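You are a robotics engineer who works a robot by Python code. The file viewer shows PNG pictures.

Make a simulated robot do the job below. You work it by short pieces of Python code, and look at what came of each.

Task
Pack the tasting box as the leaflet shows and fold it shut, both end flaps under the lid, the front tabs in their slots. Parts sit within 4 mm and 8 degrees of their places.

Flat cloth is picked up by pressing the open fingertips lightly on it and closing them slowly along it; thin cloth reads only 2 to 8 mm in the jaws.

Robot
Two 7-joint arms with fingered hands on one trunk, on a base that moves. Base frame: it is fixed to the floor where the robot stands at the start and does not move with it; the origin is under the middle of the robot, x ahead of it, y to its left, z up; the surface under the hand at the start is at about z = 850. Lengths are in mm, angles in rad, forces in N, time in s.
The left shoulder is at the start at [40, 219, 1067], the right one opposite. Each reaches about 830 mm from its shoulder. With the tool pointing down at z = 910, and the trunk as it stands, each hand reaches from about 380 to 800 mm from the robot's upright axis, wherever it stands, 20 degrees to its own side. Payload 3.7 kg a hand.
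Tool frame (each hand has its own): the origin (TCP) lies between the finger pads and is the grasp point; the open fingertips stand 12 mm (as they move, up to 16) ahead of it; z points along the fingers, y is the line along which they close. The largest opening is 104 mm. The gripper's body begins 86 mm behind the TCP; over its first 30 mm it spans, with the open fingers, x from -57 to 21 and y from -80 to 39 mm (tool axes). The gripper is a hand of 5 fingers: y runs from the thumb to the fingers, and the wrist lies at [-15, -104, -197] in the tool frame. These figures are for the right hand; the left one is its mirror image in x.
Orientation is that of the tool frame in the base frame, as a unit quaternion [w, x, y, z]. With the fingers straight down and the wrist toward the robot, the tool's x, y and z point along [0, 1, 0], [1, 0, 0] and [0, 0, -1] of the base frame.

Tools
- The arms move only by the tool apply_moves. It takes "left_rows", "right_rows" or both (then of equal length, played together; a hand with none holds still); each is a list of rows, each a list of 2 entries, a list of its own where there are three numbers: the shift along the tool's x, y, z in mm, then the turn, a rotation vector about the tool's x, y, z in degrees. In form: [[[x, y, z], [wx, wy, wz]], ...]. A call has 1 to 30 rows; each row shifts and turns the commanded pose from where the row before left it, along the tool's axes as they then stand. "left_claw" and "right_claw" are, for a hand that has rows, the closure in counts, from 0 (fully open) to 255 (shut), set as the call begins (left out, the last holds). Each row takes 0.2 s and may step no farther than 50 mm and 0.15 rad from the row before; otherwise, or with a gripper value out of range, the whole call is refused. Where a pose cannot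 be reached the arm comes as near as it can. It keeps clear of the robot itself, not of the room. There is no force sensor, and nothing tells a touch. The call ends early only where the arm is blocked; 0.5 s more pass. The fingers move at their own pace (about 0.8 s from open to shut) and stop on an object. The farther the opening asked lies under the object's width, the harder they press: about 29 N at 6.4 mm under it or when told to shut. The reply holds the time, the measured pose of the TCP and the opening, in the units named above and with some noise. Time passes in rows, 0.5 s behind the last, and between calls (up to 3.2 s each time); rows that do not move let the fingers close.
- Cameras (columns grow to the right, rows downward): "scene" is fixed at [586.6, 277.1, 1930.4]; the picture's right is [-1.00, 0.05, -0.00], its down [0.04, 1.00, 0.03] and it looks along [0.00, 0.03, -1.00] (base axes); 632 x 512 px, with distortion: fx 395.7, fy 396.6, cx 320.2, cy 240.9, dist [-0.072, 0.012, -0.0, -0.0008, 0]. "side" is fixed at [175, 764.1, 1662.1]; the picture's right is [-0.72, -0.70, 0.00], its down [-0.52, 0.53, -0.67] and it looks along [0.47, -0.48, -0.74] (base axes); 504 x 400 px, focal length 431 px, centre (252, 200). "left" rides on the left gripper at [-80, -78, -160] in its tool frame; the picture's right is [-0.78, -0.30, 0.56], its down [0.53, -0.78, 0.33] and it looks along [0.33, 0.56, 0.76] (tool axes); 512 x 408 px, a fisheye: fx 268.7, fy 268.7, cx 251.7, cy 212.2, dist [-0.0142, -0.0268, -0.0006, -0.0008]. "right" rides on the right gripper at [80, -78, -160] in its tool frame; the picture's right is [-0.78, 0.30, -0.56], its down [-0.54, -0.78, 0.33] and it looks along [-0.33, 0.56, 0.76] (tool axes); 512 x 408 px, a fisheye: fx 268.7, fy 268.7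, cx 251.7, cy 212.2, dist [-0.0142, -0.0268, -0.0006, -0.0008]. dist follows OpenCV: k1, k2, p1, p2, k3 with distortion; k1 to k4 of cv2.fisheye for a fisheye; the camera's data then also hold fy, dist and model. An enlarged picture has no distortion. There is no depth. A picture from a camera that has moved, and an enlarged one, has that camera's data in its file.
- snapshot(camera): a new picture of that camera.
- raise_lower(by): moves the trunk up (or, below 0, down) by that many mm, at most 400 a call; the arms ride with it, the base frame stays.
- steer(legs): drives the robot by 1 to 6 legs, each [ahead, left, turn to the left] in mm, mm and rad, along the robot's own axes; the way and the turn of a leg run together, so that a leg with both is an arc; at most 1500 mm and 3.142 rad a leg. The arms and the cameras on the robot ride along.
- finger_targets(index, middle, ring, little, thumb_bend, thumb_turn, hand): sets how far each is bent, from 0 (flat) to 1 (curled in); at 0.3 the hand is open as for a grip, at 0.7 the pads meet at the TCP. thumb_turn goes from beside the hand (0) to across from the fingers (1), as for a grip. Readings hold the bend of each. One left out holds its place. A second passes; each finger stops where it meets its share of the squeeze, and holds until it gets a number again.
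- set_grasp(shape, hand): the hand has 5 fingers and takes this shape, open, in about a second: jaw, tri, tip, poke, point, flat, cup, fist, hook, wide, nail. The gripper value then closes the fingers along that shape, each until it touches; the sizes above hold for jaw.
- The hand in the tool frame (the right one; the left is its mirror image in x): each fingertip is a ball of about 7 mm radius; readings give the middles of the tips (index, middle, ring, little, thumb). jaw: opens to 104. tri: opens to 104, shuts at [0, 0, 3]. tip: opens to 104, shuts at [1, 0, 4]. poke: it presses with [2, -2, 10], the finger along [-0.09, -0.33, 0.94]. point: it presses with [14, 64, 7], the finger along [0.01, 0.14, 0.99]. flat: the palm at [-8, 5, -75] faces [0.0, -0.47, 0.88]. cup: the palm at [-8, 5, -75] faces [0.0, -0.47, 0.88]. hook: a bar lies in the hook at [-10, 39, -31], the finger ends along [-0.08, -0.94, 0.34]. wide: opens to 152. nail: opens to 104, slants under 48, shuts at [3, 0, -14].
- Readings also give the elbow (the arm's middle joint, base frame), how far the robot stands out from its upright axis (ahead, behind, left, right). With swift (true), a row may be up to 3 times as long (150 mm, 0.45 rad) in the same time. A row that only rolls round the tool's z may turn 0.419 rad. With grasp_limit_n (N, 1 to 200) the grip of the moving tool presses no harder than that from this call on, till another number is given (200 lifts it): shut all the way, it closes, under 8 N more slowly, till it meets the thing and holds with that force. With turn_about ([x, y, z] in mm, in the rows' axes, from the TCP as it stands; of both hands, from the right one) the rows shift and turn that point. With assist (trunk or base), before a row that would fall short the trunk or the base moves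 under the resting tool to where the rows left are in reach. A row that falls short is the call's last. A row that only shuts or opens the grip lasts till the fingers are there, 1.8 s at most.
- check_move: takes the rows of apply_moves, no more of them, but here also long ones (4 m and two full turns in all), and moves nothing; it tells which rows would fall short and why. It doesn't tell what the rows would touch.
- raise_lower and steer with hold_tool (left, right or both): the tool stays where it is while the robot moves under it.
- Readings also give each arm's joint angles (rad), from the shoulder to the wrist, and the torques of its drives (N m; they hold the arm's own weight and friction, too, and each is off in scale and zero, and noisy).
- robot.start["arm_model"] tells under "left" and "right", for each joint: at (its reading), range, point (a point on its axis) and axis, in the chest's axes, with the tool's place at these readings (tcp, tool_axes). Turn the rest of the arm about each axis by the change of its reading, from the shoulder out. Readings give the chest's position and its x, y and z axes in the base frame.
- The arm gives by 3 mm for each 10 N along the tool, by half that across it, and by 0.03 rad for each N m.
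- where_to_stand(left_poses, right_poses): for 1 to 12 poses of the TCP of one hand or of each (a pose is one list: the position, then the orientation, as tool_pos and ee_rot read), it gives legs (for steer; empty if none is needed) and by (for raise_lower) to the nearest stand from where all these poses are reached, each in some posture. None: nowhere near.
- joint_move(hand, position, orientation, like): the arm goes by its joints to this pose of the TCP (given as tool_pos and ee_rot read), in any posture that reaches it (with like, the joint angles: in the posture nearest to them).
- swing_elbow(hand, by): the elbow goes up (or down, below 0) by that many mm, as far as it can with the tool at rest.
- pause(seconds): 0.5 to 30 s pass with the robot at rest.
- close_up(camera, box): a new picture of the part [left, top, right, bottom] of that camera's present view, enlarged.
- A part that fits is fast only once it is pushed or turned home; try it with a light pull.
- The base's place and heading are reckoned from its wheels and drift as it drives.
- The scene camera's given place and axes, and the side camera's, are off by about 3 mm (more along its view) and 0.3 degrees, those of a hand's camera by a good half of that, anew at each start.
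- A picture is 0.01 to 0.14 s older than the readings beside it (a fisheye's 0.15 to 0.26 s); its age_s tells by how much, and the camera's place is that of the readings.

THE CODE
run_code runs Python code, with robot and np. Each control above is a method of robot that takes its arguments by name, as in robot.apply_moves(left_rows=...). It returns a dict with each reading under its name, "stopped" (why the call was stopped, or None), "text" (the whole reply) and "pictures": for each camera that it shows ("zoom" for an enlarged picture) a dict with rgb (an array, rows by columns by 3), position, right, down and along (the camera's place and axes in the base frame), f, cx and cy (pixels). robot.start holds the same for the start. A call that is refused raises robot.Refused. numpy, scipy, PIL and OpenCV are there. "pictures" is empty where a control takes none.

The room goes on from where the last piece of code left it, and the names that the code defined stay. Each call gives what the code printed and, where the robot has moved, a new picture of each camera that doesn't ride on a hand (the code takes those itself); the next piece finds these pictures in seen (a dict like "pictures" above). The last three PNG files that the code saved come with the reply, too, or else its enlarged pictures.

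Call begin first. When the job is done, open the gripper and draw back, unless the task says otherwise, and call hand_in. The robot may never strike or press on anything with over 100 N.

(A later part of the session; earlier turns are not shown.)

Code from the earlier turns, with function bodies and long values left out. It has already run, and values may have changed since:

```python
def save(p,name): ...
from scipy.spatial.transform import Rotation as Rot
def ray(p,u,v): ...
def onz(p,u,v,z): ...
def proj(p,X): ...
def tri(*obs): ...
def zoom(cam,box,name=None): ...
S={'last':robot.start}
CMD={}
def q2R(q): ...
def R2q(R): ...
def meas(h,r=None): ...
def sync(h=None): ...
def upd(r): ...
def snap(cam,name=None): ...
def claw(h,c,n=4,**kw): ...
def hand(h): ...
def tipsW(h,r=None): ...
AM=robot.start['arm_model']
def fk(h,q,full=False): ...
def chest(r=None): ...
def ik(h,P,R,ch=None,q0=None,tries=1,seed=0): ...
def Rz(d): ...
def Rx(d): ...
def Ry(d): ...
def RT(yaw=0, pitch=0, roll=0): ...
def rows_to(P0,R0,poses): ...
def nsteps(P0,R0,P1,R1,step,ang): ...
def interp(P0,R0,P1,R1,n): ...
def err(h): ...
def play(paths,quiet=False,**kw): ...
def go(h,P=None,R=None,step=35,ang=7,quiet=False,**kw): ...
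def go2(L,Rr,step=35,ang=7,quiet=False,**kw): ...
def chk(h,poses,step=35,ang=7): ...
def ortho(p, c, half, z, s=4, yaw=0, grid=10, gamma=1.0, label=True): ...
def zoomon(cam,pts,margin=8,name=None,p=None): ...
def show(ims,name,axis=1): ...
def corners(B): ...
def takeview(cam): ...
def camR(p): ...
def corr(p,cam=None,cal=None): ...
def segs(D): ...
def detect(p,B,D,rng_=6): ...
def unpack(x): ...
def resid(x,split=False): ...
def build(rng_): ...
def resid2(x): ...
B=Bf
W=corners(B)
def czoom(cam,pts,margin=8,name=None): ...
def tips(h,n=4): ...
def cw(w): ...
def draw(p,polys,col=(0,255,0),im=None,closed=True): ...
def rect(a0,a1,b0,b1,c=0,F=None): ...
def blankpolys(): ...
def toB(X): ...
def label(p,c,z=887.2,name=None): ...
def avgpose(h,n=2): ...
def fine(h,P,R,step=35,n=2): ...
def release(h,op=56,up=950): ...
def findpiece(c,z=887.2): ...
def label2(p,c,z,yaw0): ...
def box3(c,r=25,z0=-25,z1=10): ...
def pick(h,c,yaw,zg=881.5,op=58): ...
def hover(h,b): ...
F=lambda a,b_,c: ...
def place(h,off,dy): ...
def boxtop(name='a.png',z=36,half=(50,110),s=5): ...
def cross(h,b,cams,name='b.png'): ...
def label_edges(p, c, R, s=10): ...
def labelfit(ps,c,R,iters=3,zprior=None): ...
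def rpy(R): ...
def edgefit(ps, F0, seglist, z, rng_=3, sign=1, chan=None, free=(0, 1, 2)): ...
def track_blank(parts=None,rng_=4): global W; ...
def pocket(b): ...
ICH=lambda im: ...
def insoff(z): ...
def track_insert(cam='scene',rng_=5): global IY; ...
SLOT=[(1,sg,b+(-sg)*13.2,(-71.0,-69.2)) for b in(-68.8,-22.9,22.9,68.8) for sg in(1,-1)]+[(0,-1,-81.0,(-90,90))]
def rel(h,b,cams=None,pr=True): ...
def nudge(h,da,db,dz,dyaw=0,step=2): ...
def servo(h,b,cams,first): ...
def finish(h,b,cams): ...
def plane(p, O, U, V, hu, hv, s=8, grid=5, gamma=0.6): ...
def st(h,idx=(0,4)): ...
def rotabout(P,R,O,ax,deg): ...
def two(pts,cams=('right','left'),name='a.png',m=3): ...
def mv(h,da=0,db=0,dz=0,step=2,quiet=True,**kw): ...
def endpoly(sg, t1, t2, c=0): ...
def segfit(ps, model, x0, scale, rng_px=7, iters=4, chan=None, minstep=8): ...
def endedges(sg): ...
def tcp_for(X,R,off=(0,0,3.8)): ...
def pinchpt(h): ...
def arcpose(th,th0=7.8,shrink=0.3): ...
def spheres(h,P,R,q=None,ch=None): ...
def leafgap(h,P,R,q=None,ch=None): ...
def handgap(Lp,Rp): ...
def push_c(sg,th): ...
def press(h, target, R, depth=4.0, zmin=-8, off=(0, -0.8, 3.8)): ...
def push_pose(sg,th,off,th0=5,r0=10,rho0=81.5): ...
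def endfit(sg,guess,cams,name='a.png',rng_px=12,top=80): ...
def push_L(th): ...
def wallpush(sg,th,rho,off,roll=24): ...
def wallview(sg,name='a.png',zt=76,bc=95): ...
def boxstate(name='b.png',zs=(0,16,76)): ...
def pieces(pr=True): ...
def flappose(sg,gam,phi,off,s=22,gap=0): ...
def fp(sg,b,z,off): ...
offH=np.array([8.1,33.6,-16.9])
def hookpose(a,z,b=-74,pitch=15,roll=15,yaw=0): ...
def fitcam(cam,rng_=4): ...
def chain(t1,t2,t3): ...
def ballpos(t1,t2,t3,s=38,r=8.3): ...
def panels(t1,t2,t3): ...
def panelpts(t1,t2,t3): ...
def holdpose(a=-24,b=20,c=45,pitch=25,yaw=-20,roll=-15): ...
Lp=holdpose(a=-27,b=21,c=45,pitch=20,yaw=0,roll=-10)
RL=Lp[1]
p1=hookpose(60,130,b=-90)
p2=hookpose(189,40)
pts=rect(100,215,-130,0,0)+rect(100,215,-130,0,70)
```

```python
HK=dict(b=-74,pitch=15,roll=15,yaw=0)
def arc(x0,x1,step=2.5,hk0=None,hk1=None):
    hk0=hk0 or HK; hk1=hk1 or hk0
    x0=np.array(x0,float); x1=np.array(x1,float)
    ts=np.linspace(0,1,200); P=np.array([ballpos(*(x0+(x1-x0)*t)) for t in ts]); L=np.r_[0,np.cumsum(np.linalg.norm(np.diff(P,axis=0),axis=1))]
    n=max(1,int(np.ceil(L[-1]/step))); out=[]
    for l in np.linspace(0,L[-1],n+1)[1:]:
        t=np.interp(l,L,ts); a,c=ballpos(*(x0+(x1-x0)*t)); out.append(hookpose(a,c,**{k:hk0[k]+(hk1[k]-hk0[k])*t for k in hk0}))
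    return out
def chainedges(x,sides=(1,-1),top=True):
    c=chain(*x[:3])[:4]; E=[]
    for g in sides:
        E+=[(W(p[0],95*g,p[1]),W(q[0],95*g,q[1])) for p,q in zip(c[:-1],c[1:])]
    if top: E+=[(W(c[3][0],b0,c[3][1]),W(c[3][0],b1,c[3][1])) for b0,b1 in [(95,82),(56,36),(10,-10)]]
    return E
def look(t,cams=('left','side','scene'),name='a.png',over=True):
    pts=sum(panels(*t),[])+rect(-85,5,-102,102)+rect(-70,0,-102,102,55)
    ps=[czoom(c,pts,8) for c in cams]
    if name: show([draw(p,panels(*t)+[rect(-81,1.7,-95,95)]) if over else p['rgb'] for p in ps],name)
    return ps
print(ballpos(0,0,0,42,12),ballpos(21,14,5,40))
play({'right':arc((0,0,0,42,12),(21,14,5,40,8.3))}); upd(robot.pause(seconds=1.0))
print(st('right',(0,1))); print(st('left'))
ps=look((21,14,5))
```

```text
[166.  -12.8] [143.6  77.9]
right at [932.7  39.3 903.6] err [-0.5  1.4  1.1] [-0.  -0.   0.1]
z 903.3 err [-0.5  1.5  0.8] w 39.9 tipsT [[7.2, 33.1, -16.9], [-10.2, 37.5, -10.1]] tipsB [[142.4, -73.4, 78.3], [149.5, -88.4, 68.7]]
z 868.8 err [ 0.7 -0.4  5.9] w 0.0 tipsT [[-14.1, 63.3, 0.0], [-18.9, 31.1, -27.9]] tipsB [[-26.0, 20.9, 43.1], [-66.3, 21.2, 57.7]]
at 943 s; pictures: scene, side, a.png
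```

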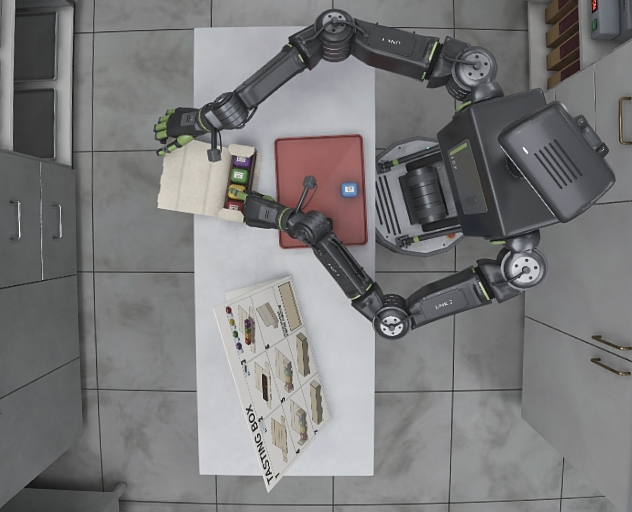

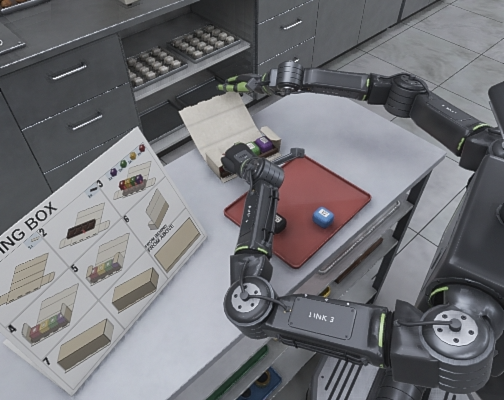

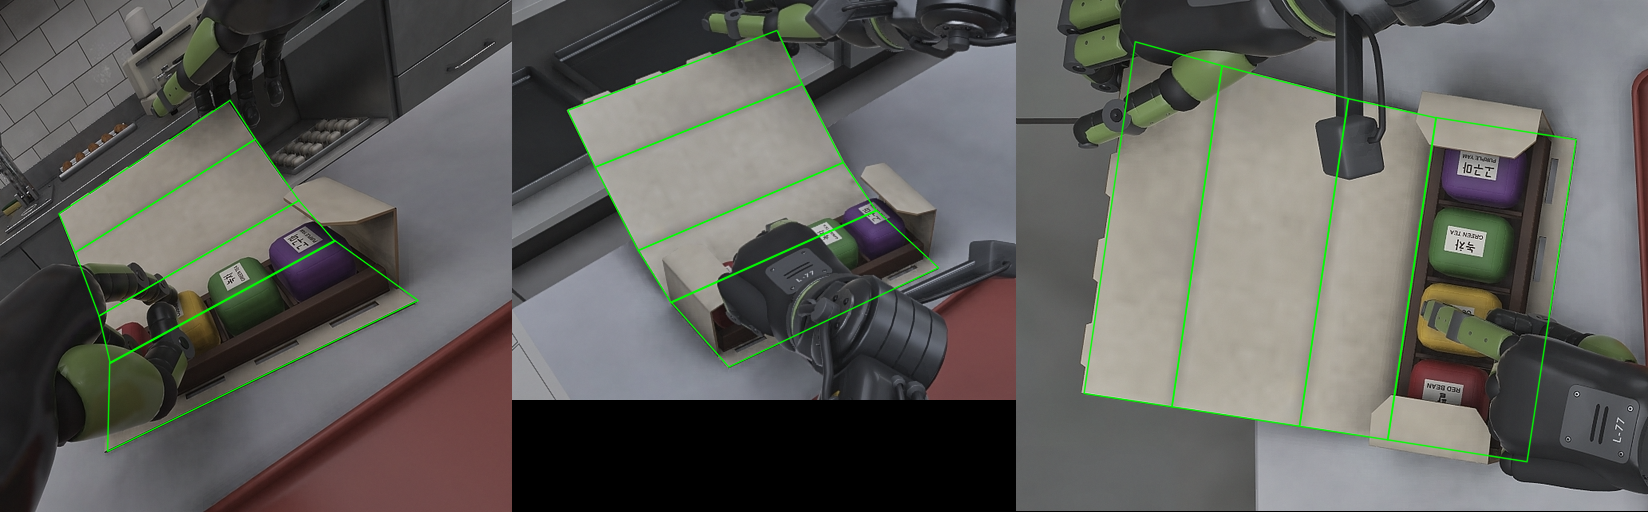

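```python
play({'right':arc((21,14,5,40,8.3),(65,15,5,38,8.3),step=2.2)}); upd(robot.pause(seconds=2.0))
print(st('right',(0,1))); print(st('left'))
ps=look((65,15,5))
print(segfit([ps[0],ps[1]],chainedges,(65,15,5),(20,20,20)))
```

```text
right at [837.8  57.1 979.2] err [-0.8 -0.4  1.7] [-0.1  0.1  0.1]
z 979.0 err [-0.8  0.   1.5] w 39.8 tipsT [[8.6, 33.7, -17.2], [-10.2, 37.5, -10.1]] tipsB [[46.2, -73.6, 154.7], [52.9, -90.0, 144.4]]
z 868.4 err [ 0.8 -0.4  5.5] w 96.4 tipsT [[-13.6, 63.0, -0.6], [-18.9, 31.1, -27.9]] tipsB [[-26.2, 21.4, 42.8], [-66.0, 21.2, 57.3]]
(array([67.7, 11.9, -0.6]), 98, 0.7368508380282254)
at 957 s; pictures: scene, side, a.png
```

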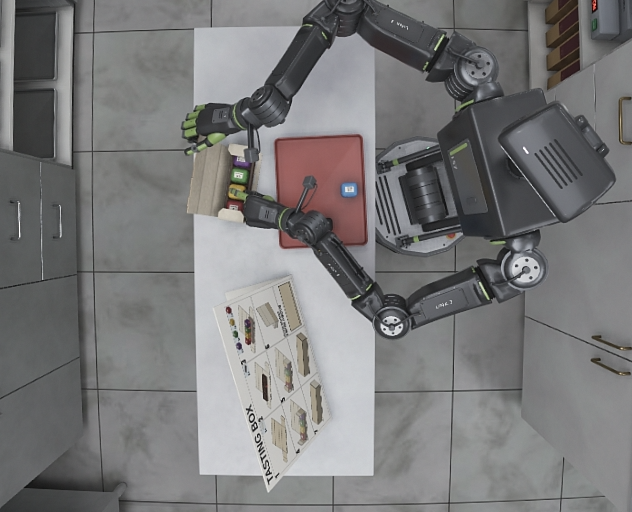

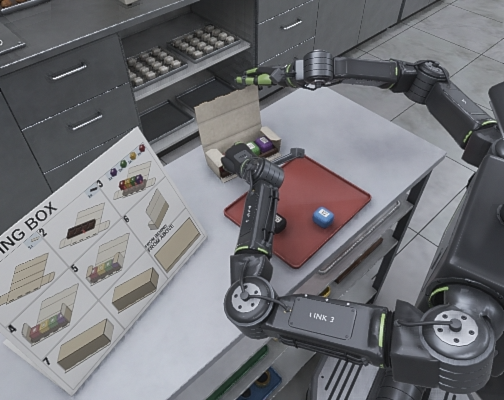

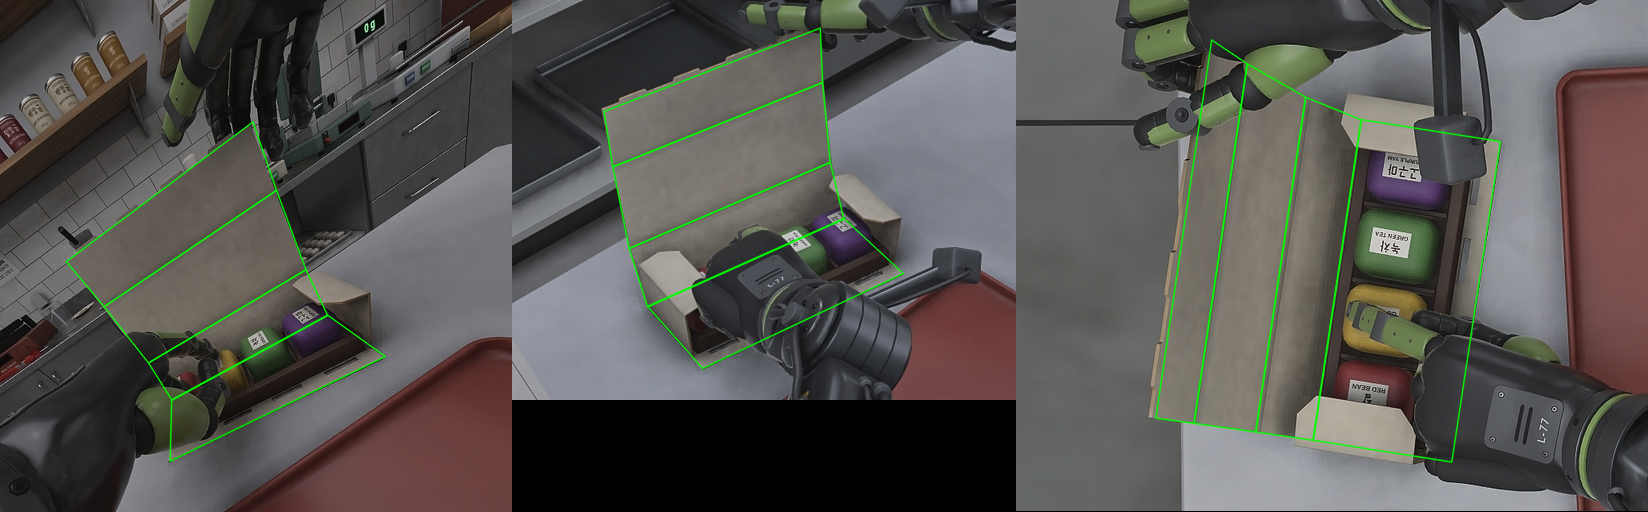

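```python
play({'right':arc((65,15,5,38,8.3),(89,14,5,36,8.3),step=1.8)}); upd(robot.pause(seconds=3.0))
print(st('right',(0,1))); print(st('left'))
ps=look((89,14,5))
print(segfit([ps[0],ps[1]],chainedges,(89,14,5),(20,20,20)))
zs=[czoom('left',box3(-70,10,-105,-55,0,70),4) if False else czoom('left',rect(-70,10,-105,-55)+rect(-70,10,-105,-55,70),4),czoom('side',rect(-70,10,55,105)+rect(-70,10,55,105,70),4),czoom('right',rect(-70,10,-105,105)+rect(-70,10,-105,105,70),4)]
show([z['rgb'] for z in zs],'b.png')
```

```text
right at [774.8  71.  981.9] err [-1.3  0.6  0.8] [-0.1  0.1  0.1]
z 981.7 err [-1.2  0.8  0.6] w 39.9 tipsT [[7.8, 32.6, -16.1], [-10.2, 37.5, -10.1]] tipsB [[-18.9, -73.5, 155.9], [-11.4, -89.3, 147.1]]
z 868.5 err [ 0.9 -0.5  5.6] w 96.0 tipsT [[-14.0, 63.3, 0.3], [-18.9, 31.1, -27.9]] tipsB [[-25.5, 20.8, 42.2], [-65.9, 21.1, 57.3]]
(array([90.7, 11.5,  3.4]), 85, 1.2376859230912372)
at 968 s; pictures: scene, side, a.png, b.png
```

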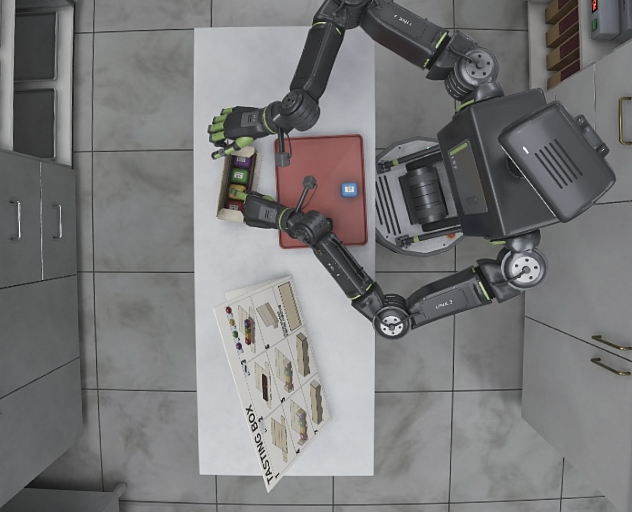

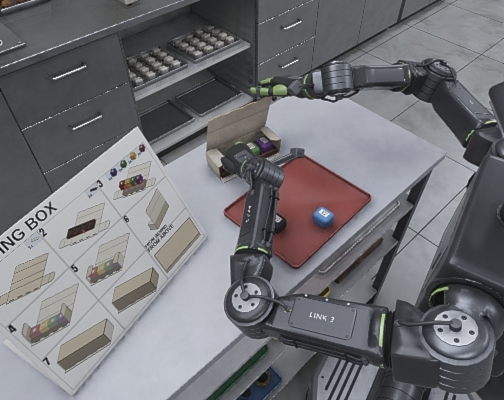

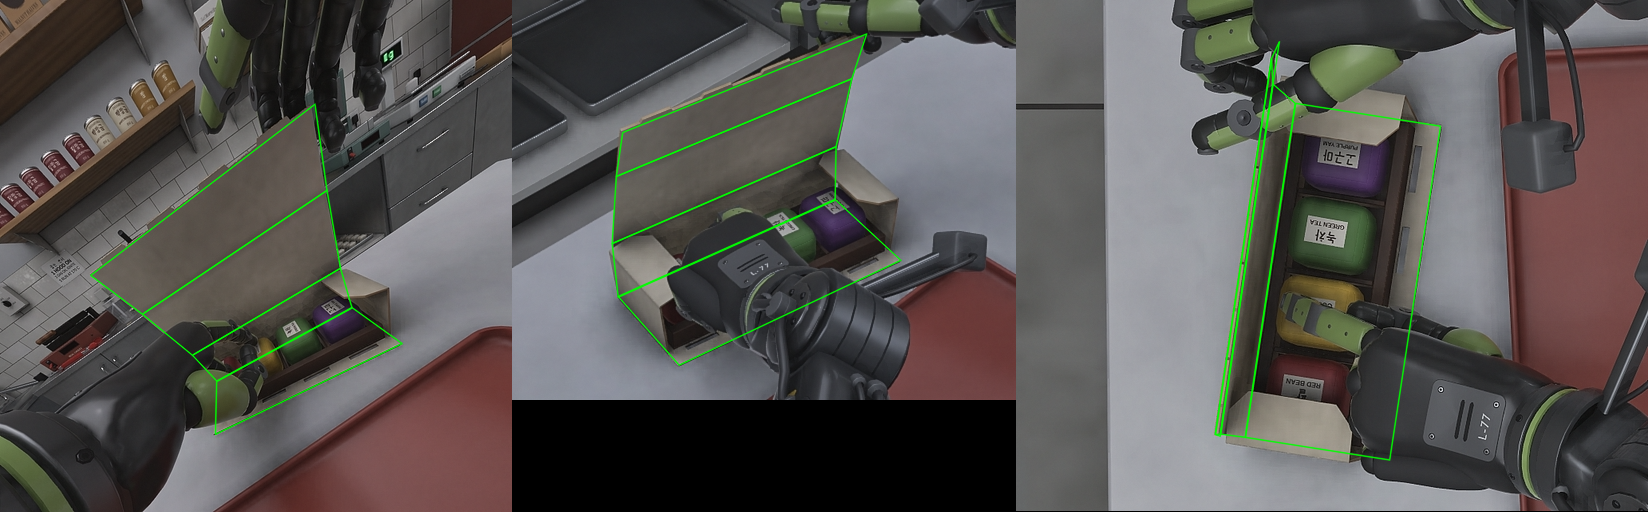

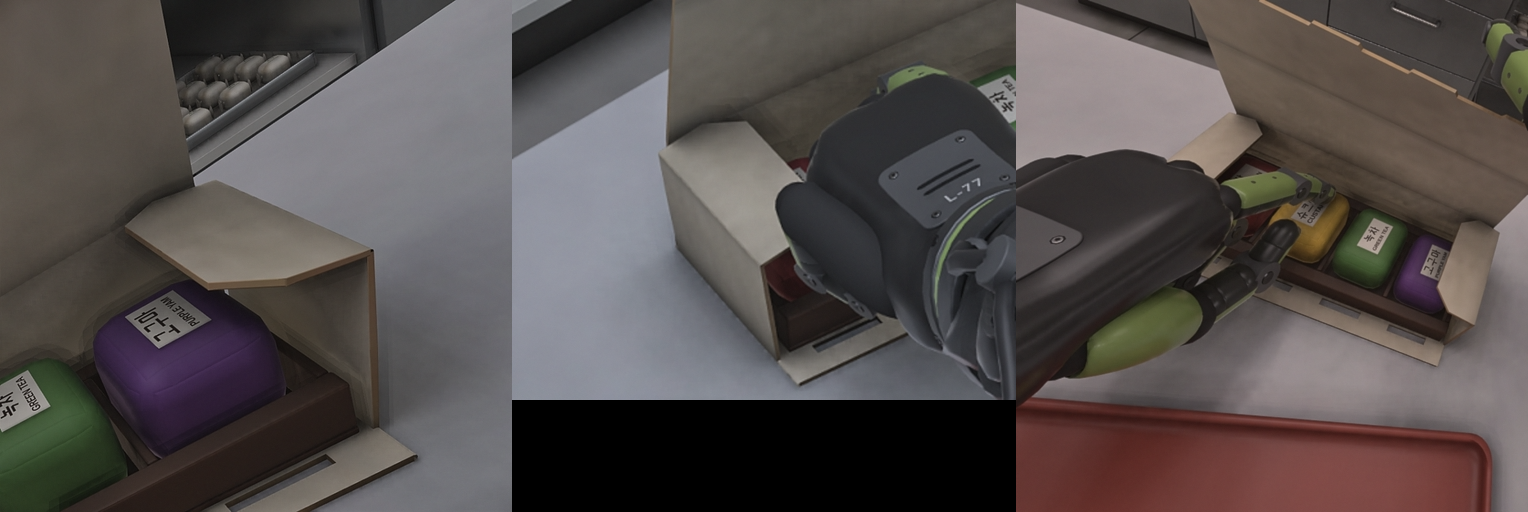

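```python
play({'right':arc((89,14,5,36,8.3),(91,23,8,36,8.3),step=1.5)}); upd(robot.pause(seconds=12.0))
print(st('right',(0,1))); print(st('left'))
ps=look((91,23,8),cams=('left','side','right'))
print(segfit(ps,chainedges,(91,23,8),(20,20,20)))
zs=[czoom('left',rect(-70,10,-105,-55)+rect(-70,10,-105,-55,70),4),czoom('side',rect(-70,10,55,105)+rect(-70,10,55,105,70),4),czoom('right',rect(-70,10,-105,105)+rect(-70,10,-105,105,70),4)]
show([z['rgb'] for z in zs],'b.png')
```

```text
right at [753.7  75.1 975.2] err [ 0.8 -0.1  0.3] [-0.1  0.1  0.1]
z 975.3 err [0.4 0.4 0.4] w 39.9 tipsT [[7.8, 33.4, -17.0], [-10.2, 37.5, -10.1]] tipsB [[-40.4, -73.8, 150.6], [-33.5, -89.4, 140.8]]
z 866.7 err [-0.9 -0.   3.8] w 0.0 tipsT [[-14.0, 63.3, 0.3], [-18.9, 31.1, -27.9]] tipsB [[-27.4, 20.9, 40.4], [-67.7, 21.2, 55.5]]
(array([91. , 24.5,  0.3]), 124, 1.7150265441754085)
at 984 s; pictures: scene, side, a.png, b.png
```

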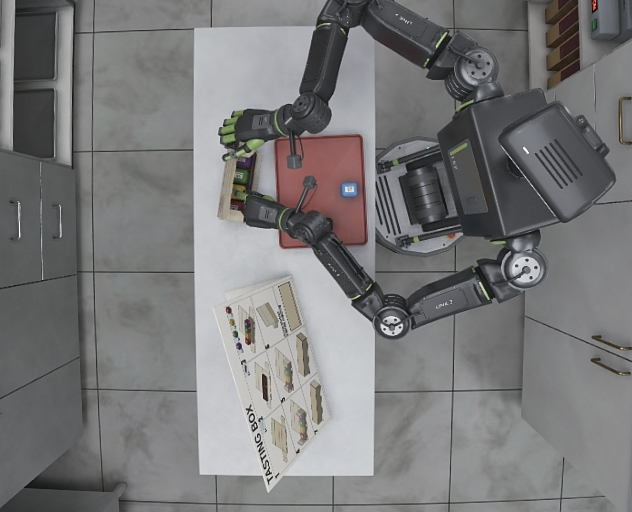

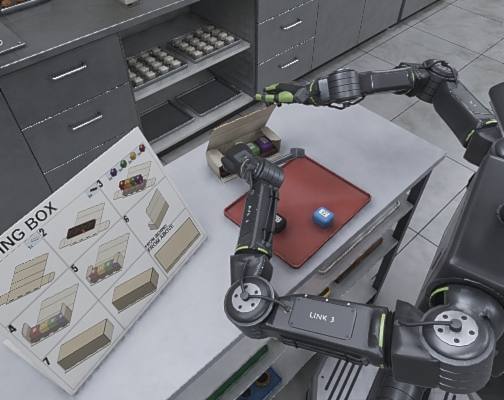

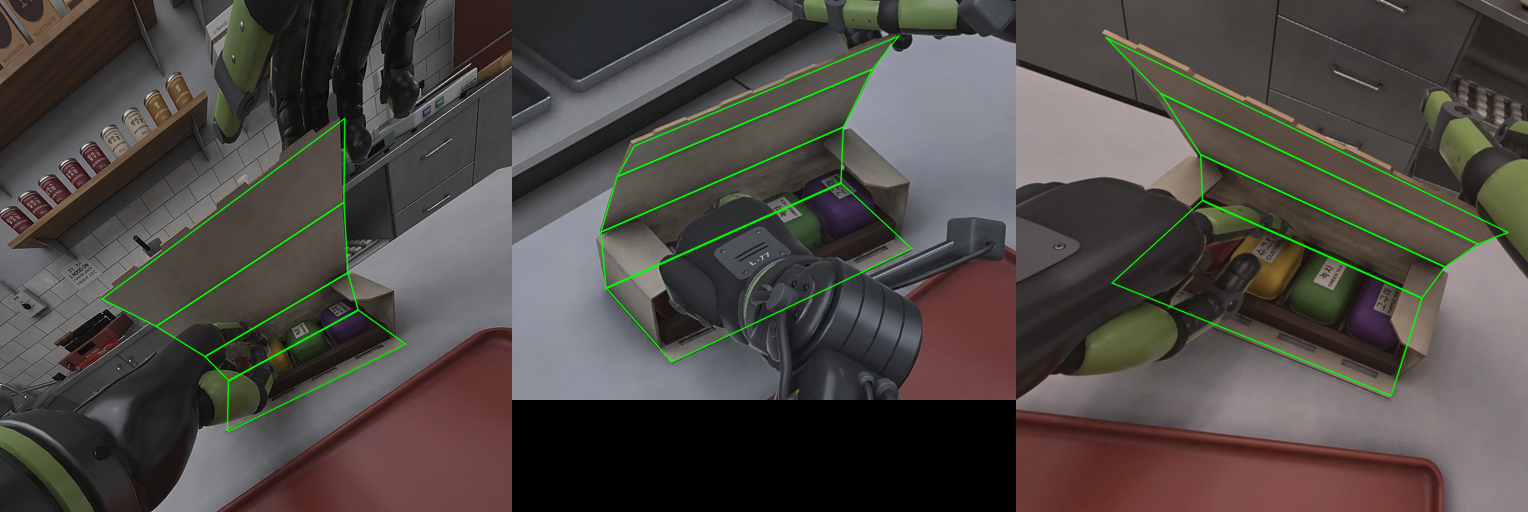

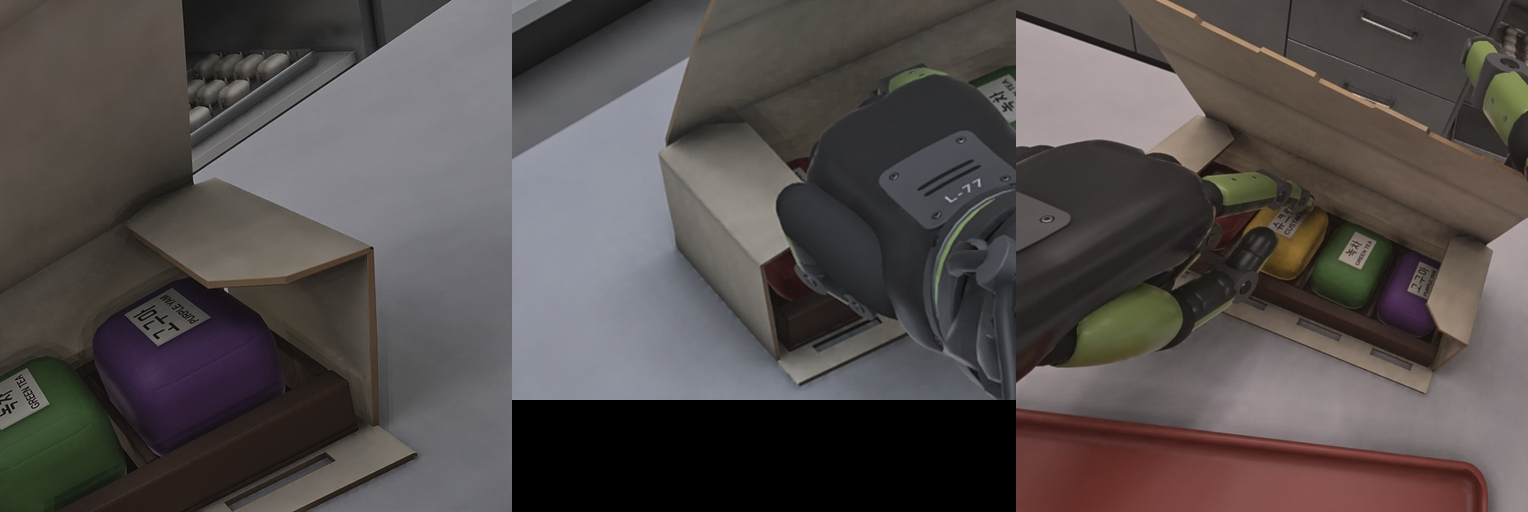

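```python
Lp=CMD['left']
for b,roll,yaw in [(-74,15,0),(-50,15,0),(-35,15,0),(-35,15,15),(-20,15,15),(-20,20,25),(-5,20,25)]:
    a,c=ballpos(91,26,6,32); Rp=hookpose(a,c,b=b,roll=roll,yaw=yaw); e,q,_=ik('right',*Rp)[0]
    tp=np.array(S['last']['right_fingertips']); print(b,roll,yaw,'gap',round(handgap(Lp,Rp)),'ik',round(e,1),[np.round(toB(Rp[0]+Rp[1]@t)).tolist() for t in tp[:4]])
print(S['last']['left_joint torques'],S['last']['right_joint angles'],AM['right']['range'])
```

```text
-74 15 0 gap 79 ik 0.0 [[-43.0, -74.0, 145.0], [-36.0, -90.0, 135.0], [-42.0, -108.0, 134.0], [-54.0, -130.0, 140.0]]
-50 15 0 gap 70 ik 0.0 [[-43.0, -50.0, 145.0], [-36.0, -66.0, 135.0], [-42.0, -84.0, 134.0], [-54.0, -106.0, 140.0]]
-35 15 0 gap 63 ik 0.0 [[-43.0, -35.0, 145.0], [-36.0, -51.0, 135.0], [-42.0, -69.0, 134.0], [-54.0, -91.0, 140.0]]
-35 15 15 gap 76 ik 0.0 [[-42.0, -35.0, 145.0], [-32.0, -49.0, 135.0], [-33.0, -68.0, 134.0], [-39.0, -93.0, 140.0]]
-20 15 15 gap 65 ik 0.0 [[-42.0, -20.0, 145.0], [-32.0, -34.0, 135.0], [-33.0, -53.0, 134.0], [-39.0, -78.0, 140.0]]
-20 20 25 gap 67 ik 0.0 [[-42.0, -20.0, 145.0], [-30.0, -31.0, 134.0], [-27.0, -49.0, 131.0], [-28.0, -75.0, 136.0]]
-5 20 25 gap 56 ik 0.0 [[-42.0, -5.0, 145.0], [-30.0, -16.0, 134.0], [-27.0, -34.0, 131.0], [-28.0, -60.0, 136.0]]
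[11.93, -0.64, 4.37, 0.53, 0.01, -0.23, -0.08] [1.536, 0.876, -1.299, 1.958, -2.381, 1.464, -1.635] [[-1.15192, 2.96706], [-0.40143, 2.56563], [-2.56563, 2.56563], [0.03491, 2.51327], [-2.86234, 2.86234], [-2.00713, 2.00713], [-3.00197, 3.00197]]
at 984 s; pictures: none, as the robot has not moved
```

```python
TH=np.array([[8.1,33.6,-16.9],[-10.2,37.5,-10.1],[-27.9,31.4,-15.0],[-46.8,21.2,-30.1]])
def hookon(t1,t2,t3,s,r,b,pitch,roll,yaw):
    # index ball at s along the front panel (s<0: on the lid); the nearest ball stands r off it
    _,h2,h3,e,d=chain(t1,t2,t3); R=RT(B['yaw']+yaw,pitch,roll)
    n=np.array([d[1],-d[0]]); N=Rz(B['yaw'])@[n[0],0,n[1]]
    hgt=TH@R.T@N; x=h3+s*d+(r+hgt[0]-hgt.min())*n
    return tcp_for(W(x[0],b,x[1]),R,offH),R
def path(f,x0,x1,step=2.0):
    x0=np.array(x0,float); x1=np.array(x1,float); ts=np.linspace(0,1,100)
    ps=[f(*(x0+(x1-x0)*t)) for t in ts]
    L=np.r_[0,np.cumsum([max(np.linalg.norm(p[0]-q[0]),100*np.linalg.norm(Rot.from_matrix(p[1]@q[1].T).as_rotvec())) for p,q in zip(ps[1:],ps[:-1])])]
    n=max(1,int(np.ceil(L[-1]/step)))
    return [f(*(x0+(x1-x0)*np.interp(l,L,ts))) for l in np.linspace(0,L[-1],n+1)[1:]]
X0=(91,23,8,36,8.3,-74,15,15,0); X1=(91,26,7,36,8.3,-25,15,12,10)
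print(hookon(*X0)[0]-CMD['right'][0],handgap(CMD['left'],hookon(*X1)))
play({'right':path(hookon,X0,X1,2.0)}); upd(robot.pause(seconds=4.0))
print(st('right',(0,1,2))); print(st('left'))
ps=look((91,26,7),cams=('left','side','right'))
print(segfit(ps,chainedges,(91,26,5),(20,20,20)))
```

```text
[10.2 -2.1  6.5] 67.57616972528173
right at [759.4 116.  975.1] err [-1.3 -1.8  0.4] [-0.1  0.1 -0. ]
z 975.0 err [-1.3 -1.4  0.3] w 39.5 tipsT [[7.8, 33.4, -17.0], [-10.2, 37.5, -10.1], [-27.9, 31.4, -15.0]] tipsB [[-43.8, -27.0, 150.1], [-34.4, -41.8, 141.0], [-37.3, -60.9, 140.5]]
z 866.5 err [-0.8 -0.3  3.6] w 96.0 tipsT [[-14.0, 63.3, 0.3], [-18.9, 31.1, -27.9]] tipsB [[-27.2, 20.5, 40.1], [-67.6, 20.7, 55.3]]
(array([103. ,  15.5, -17.7]), 61, 0.8923539063269686)
at 993 s; pictures: scene, side, a.png
```

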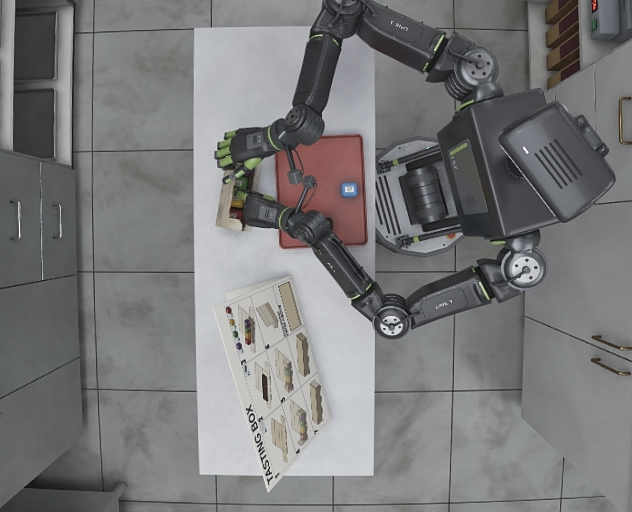

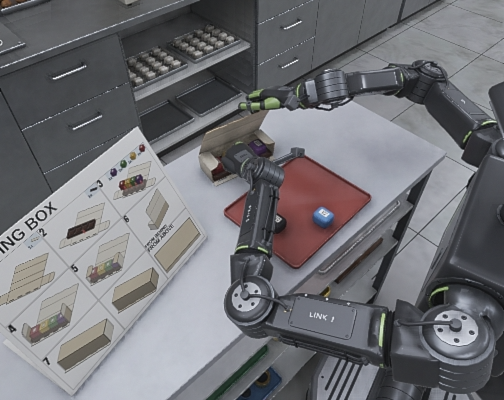

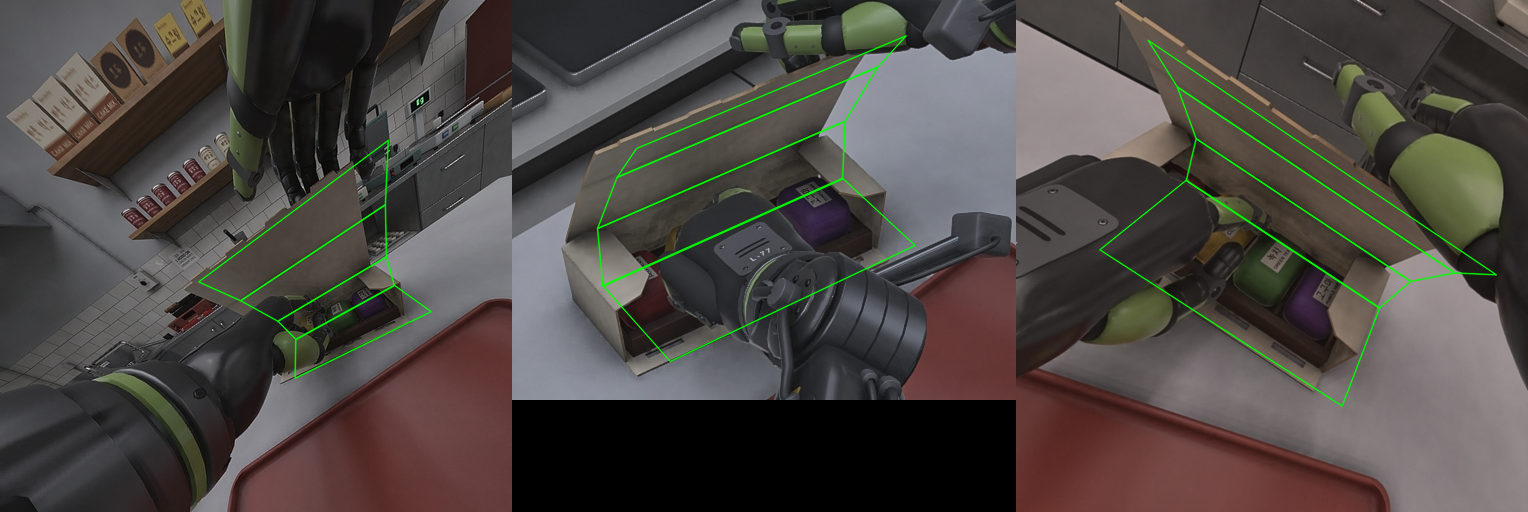

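```python
print(S['last']['text'])
zs=[czoom('left',rect(-85,10,-85,60)+rect(-70,10,-85,60,55),4),czoom('right',rect(-85,10,-85,125)+rect(-70,10,-85,125,55),4),czoom('side',rect(-85,10,-85,125)+rect(-70,10,-85,125,55),4)]
show([z['rgb'] for z in zs],'a.png')
zs2=[czoom('right',rect(-70,0,-10,70,20)+rect(-70,0,-10,70,55),4),czoom('left',rect(-70,0,-20,50,20)+rect(-70,0,-20,50,55),4),czoom('scene',rect(-85,10,-85,125)+rect(-70,10,-85,125,55),4)]
show([z['rgb'] for z in zs2],'b.png')
```

```text
clock: 992.9
left_tool_pos: [758.7, 188.3, 866.5]
left_ee_rot: [0.196, 0.77, 0.605, 0.048]
left_gripper_width: 96.0
left_shape: point
left_bend: [0.29, 1.0, 1.0, 1.0, 0.98, 0.87]
left_fingertips: [[-14.0, 63.3, 0.3], [10.7, -7.6, -57.3], [25.8, -9.6, -62.6], [36.2, -10.2, -67.1], [-18.9, 31.1, -27.9]]
left_joint angles: [1.271, 0.23, -1.319, 1.459, 0.606, -0.878, 0.972]
left_joint torques: [11.96, -0.91, 4.17, 0.25, 0.09, -0.38, -0.08]
left_elbow: [420.5, 494.2, 972.1]
right_tool_pos: [759.4, 116.4, 975.0]
right_ee_rot: [0.021, 0.698, 0.696, 0.164]
right_gripper_width: 39.5
right_shape: hook
right_bend: [0.59, 0.52, 0.58, 0.68, 0.74, 0.13]
right_fingertips: [[7.8, 33.4, -17.0], [-10.2, 37.5, -10.1], [-27.9, 31.4, -15.0], [-46.8, 21.2, -30.1], [49.7, 47.8, -42.1]]
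right_joint angles: [1.55, 0.784, -1.311, 1.868, -2.342, 1.381, -1.78]
right_joint torques: [14.15, -1.5, 4.73, 1.56, -0.5, -0.52, 0.21]
right_elbow: [513.6, -203.8, 1062.7]
trunk travel left (down, up): [-300.0, 172.0]
robot x, y, heading: [148.1, 151.9, 0.218]
stands out: [663.0, 398.0, 341.0, 501.0]
chest position: [151.2, 154.2, 1062.1]
chest axes: [[0.9757, 0.219, -0.0018], [-0.219, 0.9757, 0.0011], [0.002, -0.0007, 1.0]]
at 993 s; pictures: a.png, b.png
```

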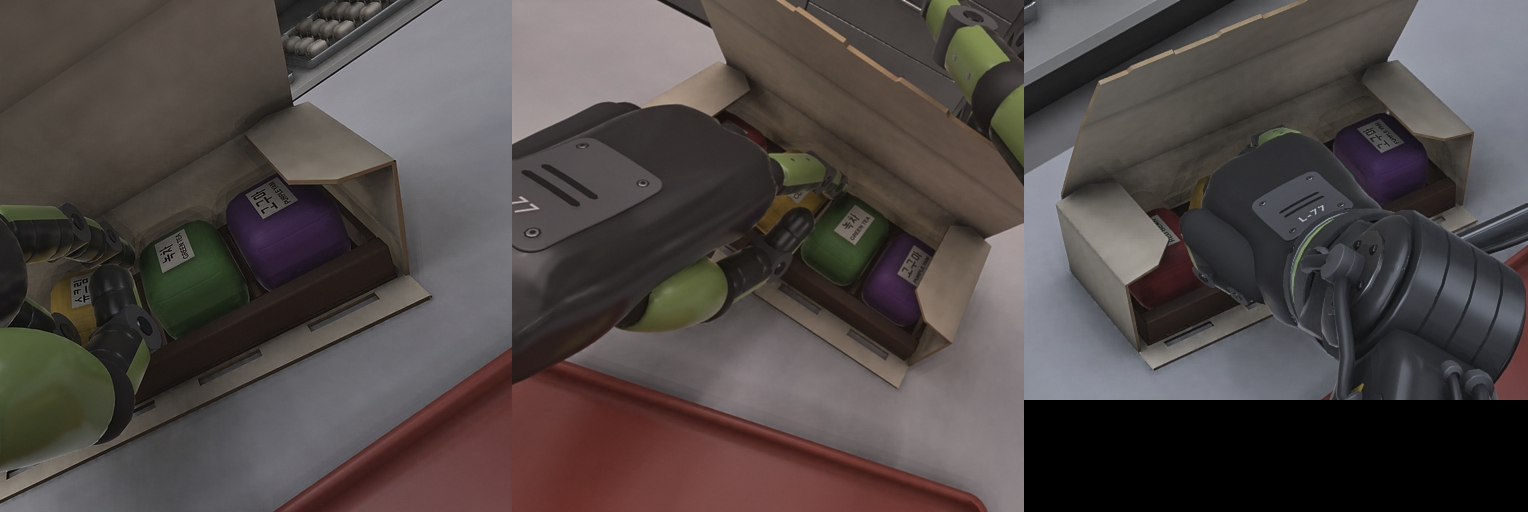

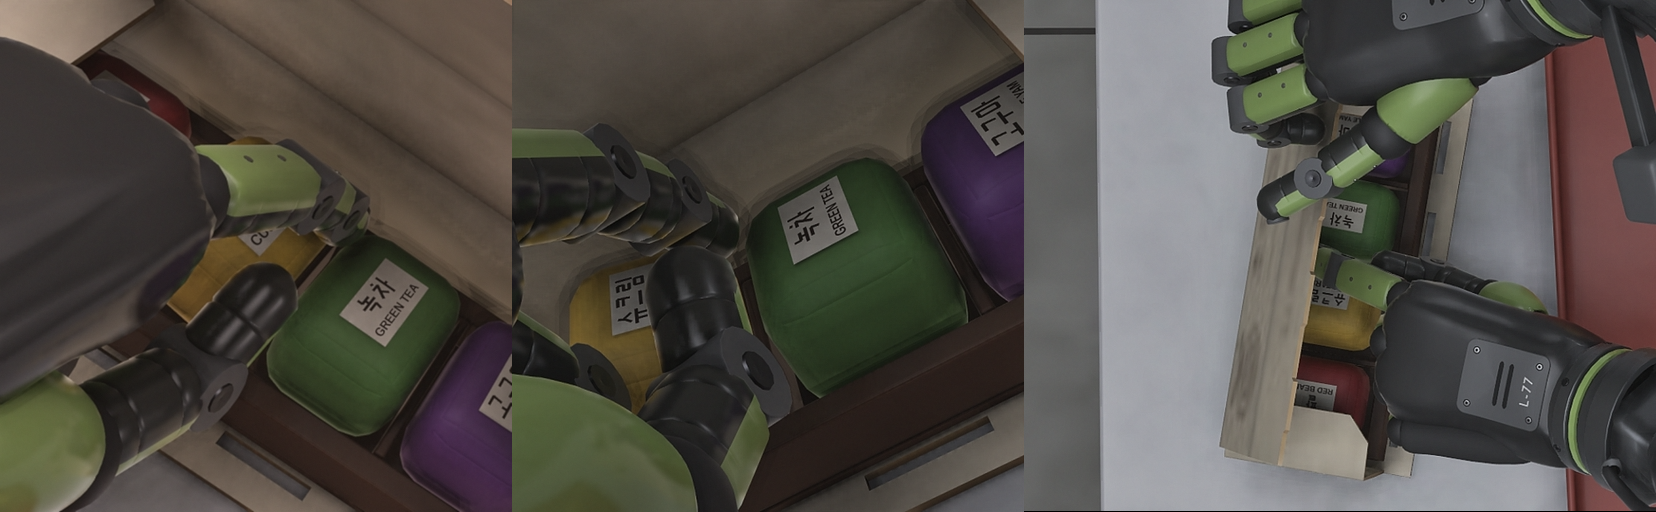

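```python
print(st('right',(0,1,2,3)))
mv('right',db=-3)
Rr=CMD['right'][1]; P0=CMD['right'][0]; O=W(1.7,0,-0.8)
rad=toB(P0+Rr@np.array(offH))-[1.7,0,-0.8]; print(rad)
pp=[]
for d in np.arange(1.5,46,1.5):
    th=np.arctan2(rad[2],rad[0])-np.radians(d); rho=np.hypot(rad[0],rad[2])+min(d,20)*0.15
    pp.append((tcp_for(W(1.7+rho*np.cos(th),rad[1],-0.8+rho*np.sin(th)),Rr,offH),Rr))
play({'right':pp}); upd(robot.pause(seconds=1.0))
print(st('right',(0,1,2,3))); print(st('left'))
ps=look((70,3,0),cams=('left','side','right'),over=False)
```

```text
z 975.0 err [-1.3 -1.4  0.3] w 39.5 tipsT [[7.8, 33.4, -17.0], [-10.2, 37.5, -10.1], [-27.9, 31.4, -15.0], [-46.8, 21.2, -30.1]] tipsB [[-43.8, -27.0, 150.1], [-34.4, -41.8, 141.0], [-37.3, -60.9, 140.5], [-46.0, -84.4, 148.4]]
[-44.4 -28.  150.6]
right at [878.   90.2 963.2] err [-0.5 -0.1 -1.4] [0.  0.1 0.1]
z 963.5 err [-0.7 -0.3 -1.1] w 39.9 tipsT [[8.3, 33.6, -16.7], [-10.2, 37.5, -10.1], [-27.9, 31.4, -15.0], [-46.8, 21.2, -30.1]] tipsB [[77.7, -28.2, 138.4], [86.9, -43.5, 129.5], [84.0, -62.7, 129.0], [75.3, -86.2, 136.9]]
z 866.3 err [-0.8 -0.1  3.4] w 96.0 tipsT [[-14.0, 63.3, 0.3], [-18.9, 31.1, -27.9]] tipsB [[-27.1, 20.8, 39.7], [-67.4, 21.0, 55.0]]
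at 1002 s; pictures: scene, side, a.png
```

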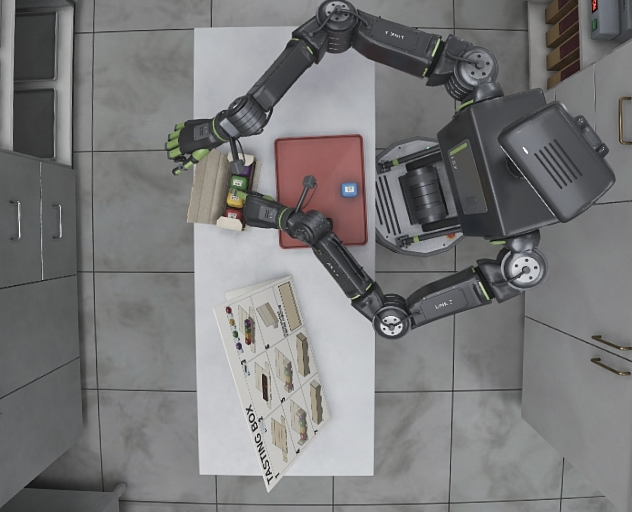

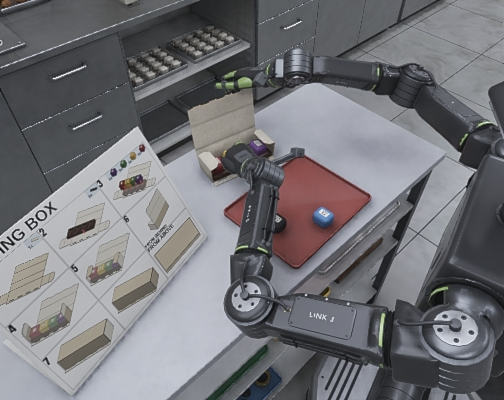

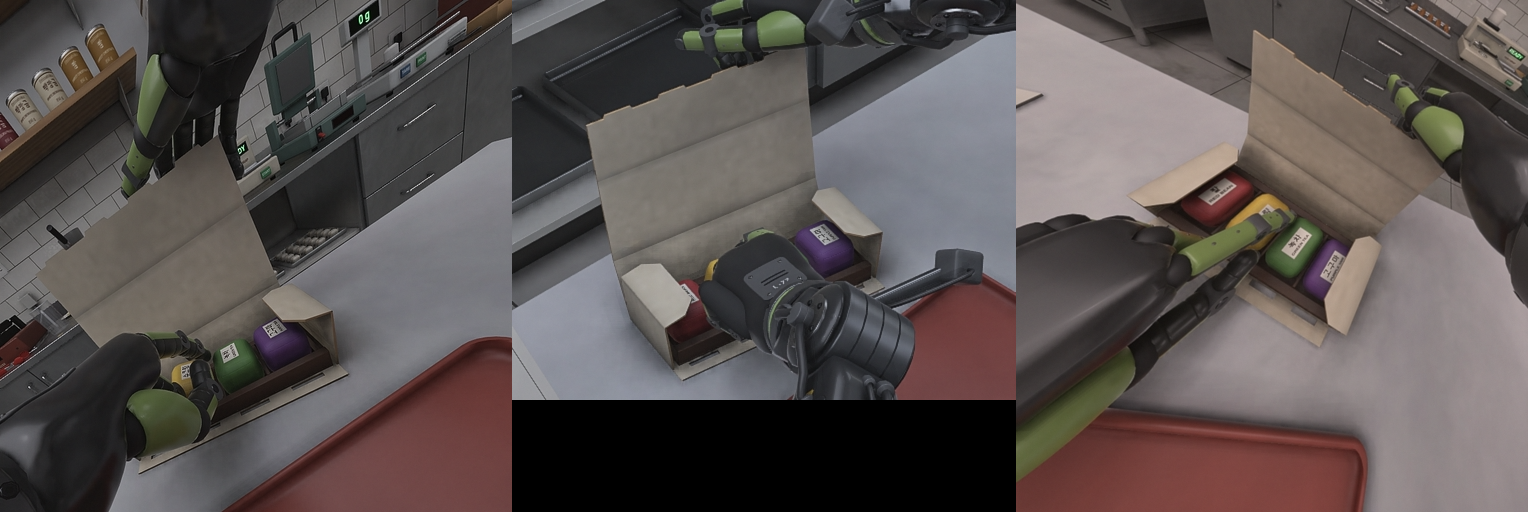

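```python
mv('right',da=14,dz=-3,step=5); mv('right',dz=70,step=15)
mv('left',dz=12,step=3); mv('left',da=-50,dz=50,step=15)
go('right',[760,-90,1060],RT(5,10,10),step=30,quiet=True)
go('left',[660,270,990],RT(-10),step=30,quiet=True); upd(robot.pause(seconds=1.0))
print(SLOT)
zs=[czoom(c,rect(-85,10,-85,125)+rect(-70,10,-85,125,55),4) for c in ('left','scene','right')]
show([z['rgb'] for z in zs],'a.png')
```

```text
[(1, 1, -82.0, (-71.0, -69.2)), (1, -1, -55.599999999999994, (-71.0, -69.2)), (1, 1, -36.099999999999994, (-71.0, -69.2)), (1, -1, -9.7, (-71.0, -69.2)), (1, 1, 9.7, (-71.0, -69.2)), (1, -1, 36.099999999999994, (-71.0, -69.2)), (1, 1, 55.599999999999994, (-71.0, -69.2)), (1, -1, 82.0, (-71.0, -69.2)), (0, -1, -81.0, (-90, 90))]
at 1011 s; pictures: scene, side, a.png
```

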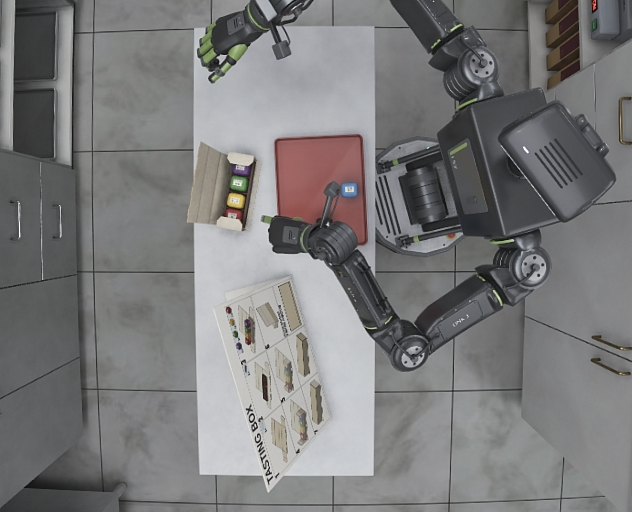

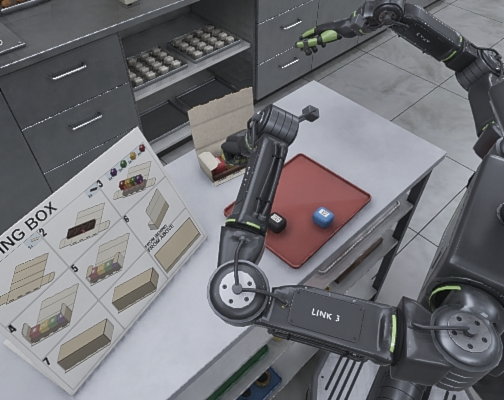

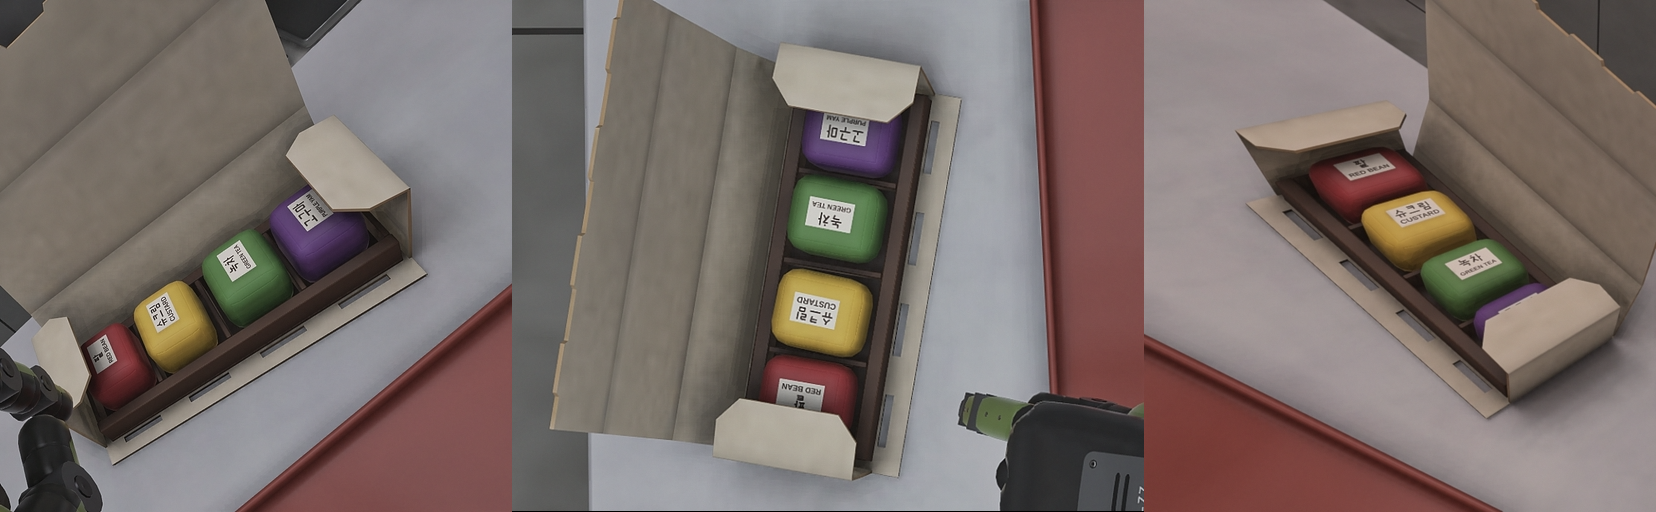

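```python
def setB(x):
    global W
    o=W(x[0],x[1]); B['x'],B['y']=o[:2]; B['yaw']+=x[2]; W=corners(B); print('B',np.round([B['x'],B['y'],B['yaw']],2))
setB((0,22,0))
LIP=[(1,1,-82.0,(-71.4,-70.4)),(1,-1,-55.6,(-71.4,-70.4)),(1,1,-36.1,(-71.4,-70.4)),(1,-1,-9.7,(-71.4,-70.4)),(1,1,9.7,(-71.4,-70.4)),(1,-1,36.1,(-71.4,-70.4)),(1,1,55.6,(-71.4,-70.4)),(1,-1,82.0,(-71.4,-70.4)),(0,-1,-81.0,(-90,90)),(1,1,95,(-79,-73)),(1,-1,-95,(-79,-73))]
for rg in (6,3):
    z=czoom('scene',rect(-88,-55,-105,105),4); x,n,m=edgefit([z],((B['x'],B['y']),B['yaw']),LIP,B['z'],rg); print(x,n,m); setB(x)
zl=czoom('left',rect(-88,-55,-105,105),4); print('left',edgefit([zl],((B['x'],B['y']),B['yaw']),LIP,B['z'],3))
z=czoom('scene',rect(-85,5,-105,105)+rect(-85,5,-105,105,50),4)
show([ortho(zl,W(-70,0),(16,105),B['z'],s=6,yaw=B['yaw']),ortho(z,W(-70,0),(16,105),B['z'],s=6,yaw=B['yaw']),ortho(z,W(-34.2,0),(45,105),B['z']+16,s=6,yaw=B['yaw'],gamma=0.7)],'a.png',0)
pieces()
```

```text
B [839.9 158.8 -11.7]
[-0.2 -0.4 -0.8] 60 0.08598959700370123
B [839.5 158.4 -12.5]
[-0.1 -0.   0. ] 60 0.058126233685960926
B [839.5 158.4 -12.5]
left (array([-0.3,  0.7, -0. ]), 60, 0.07605605164320828)
blank off [0.1 0.1 0. ] dividers [-0.8 -0.9 -1.2]
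[[-0.1 10.2 -0.3 34.1 14.2]
 [-0.8 -0.1 -2.4 22.2 14.2]
 [-0.6 -2.4 -0.9 22.2 14.2]
 [-0.1 -5.3 -0.1 32.7 24.7]]
at 1011 s; pictures: a.png
```

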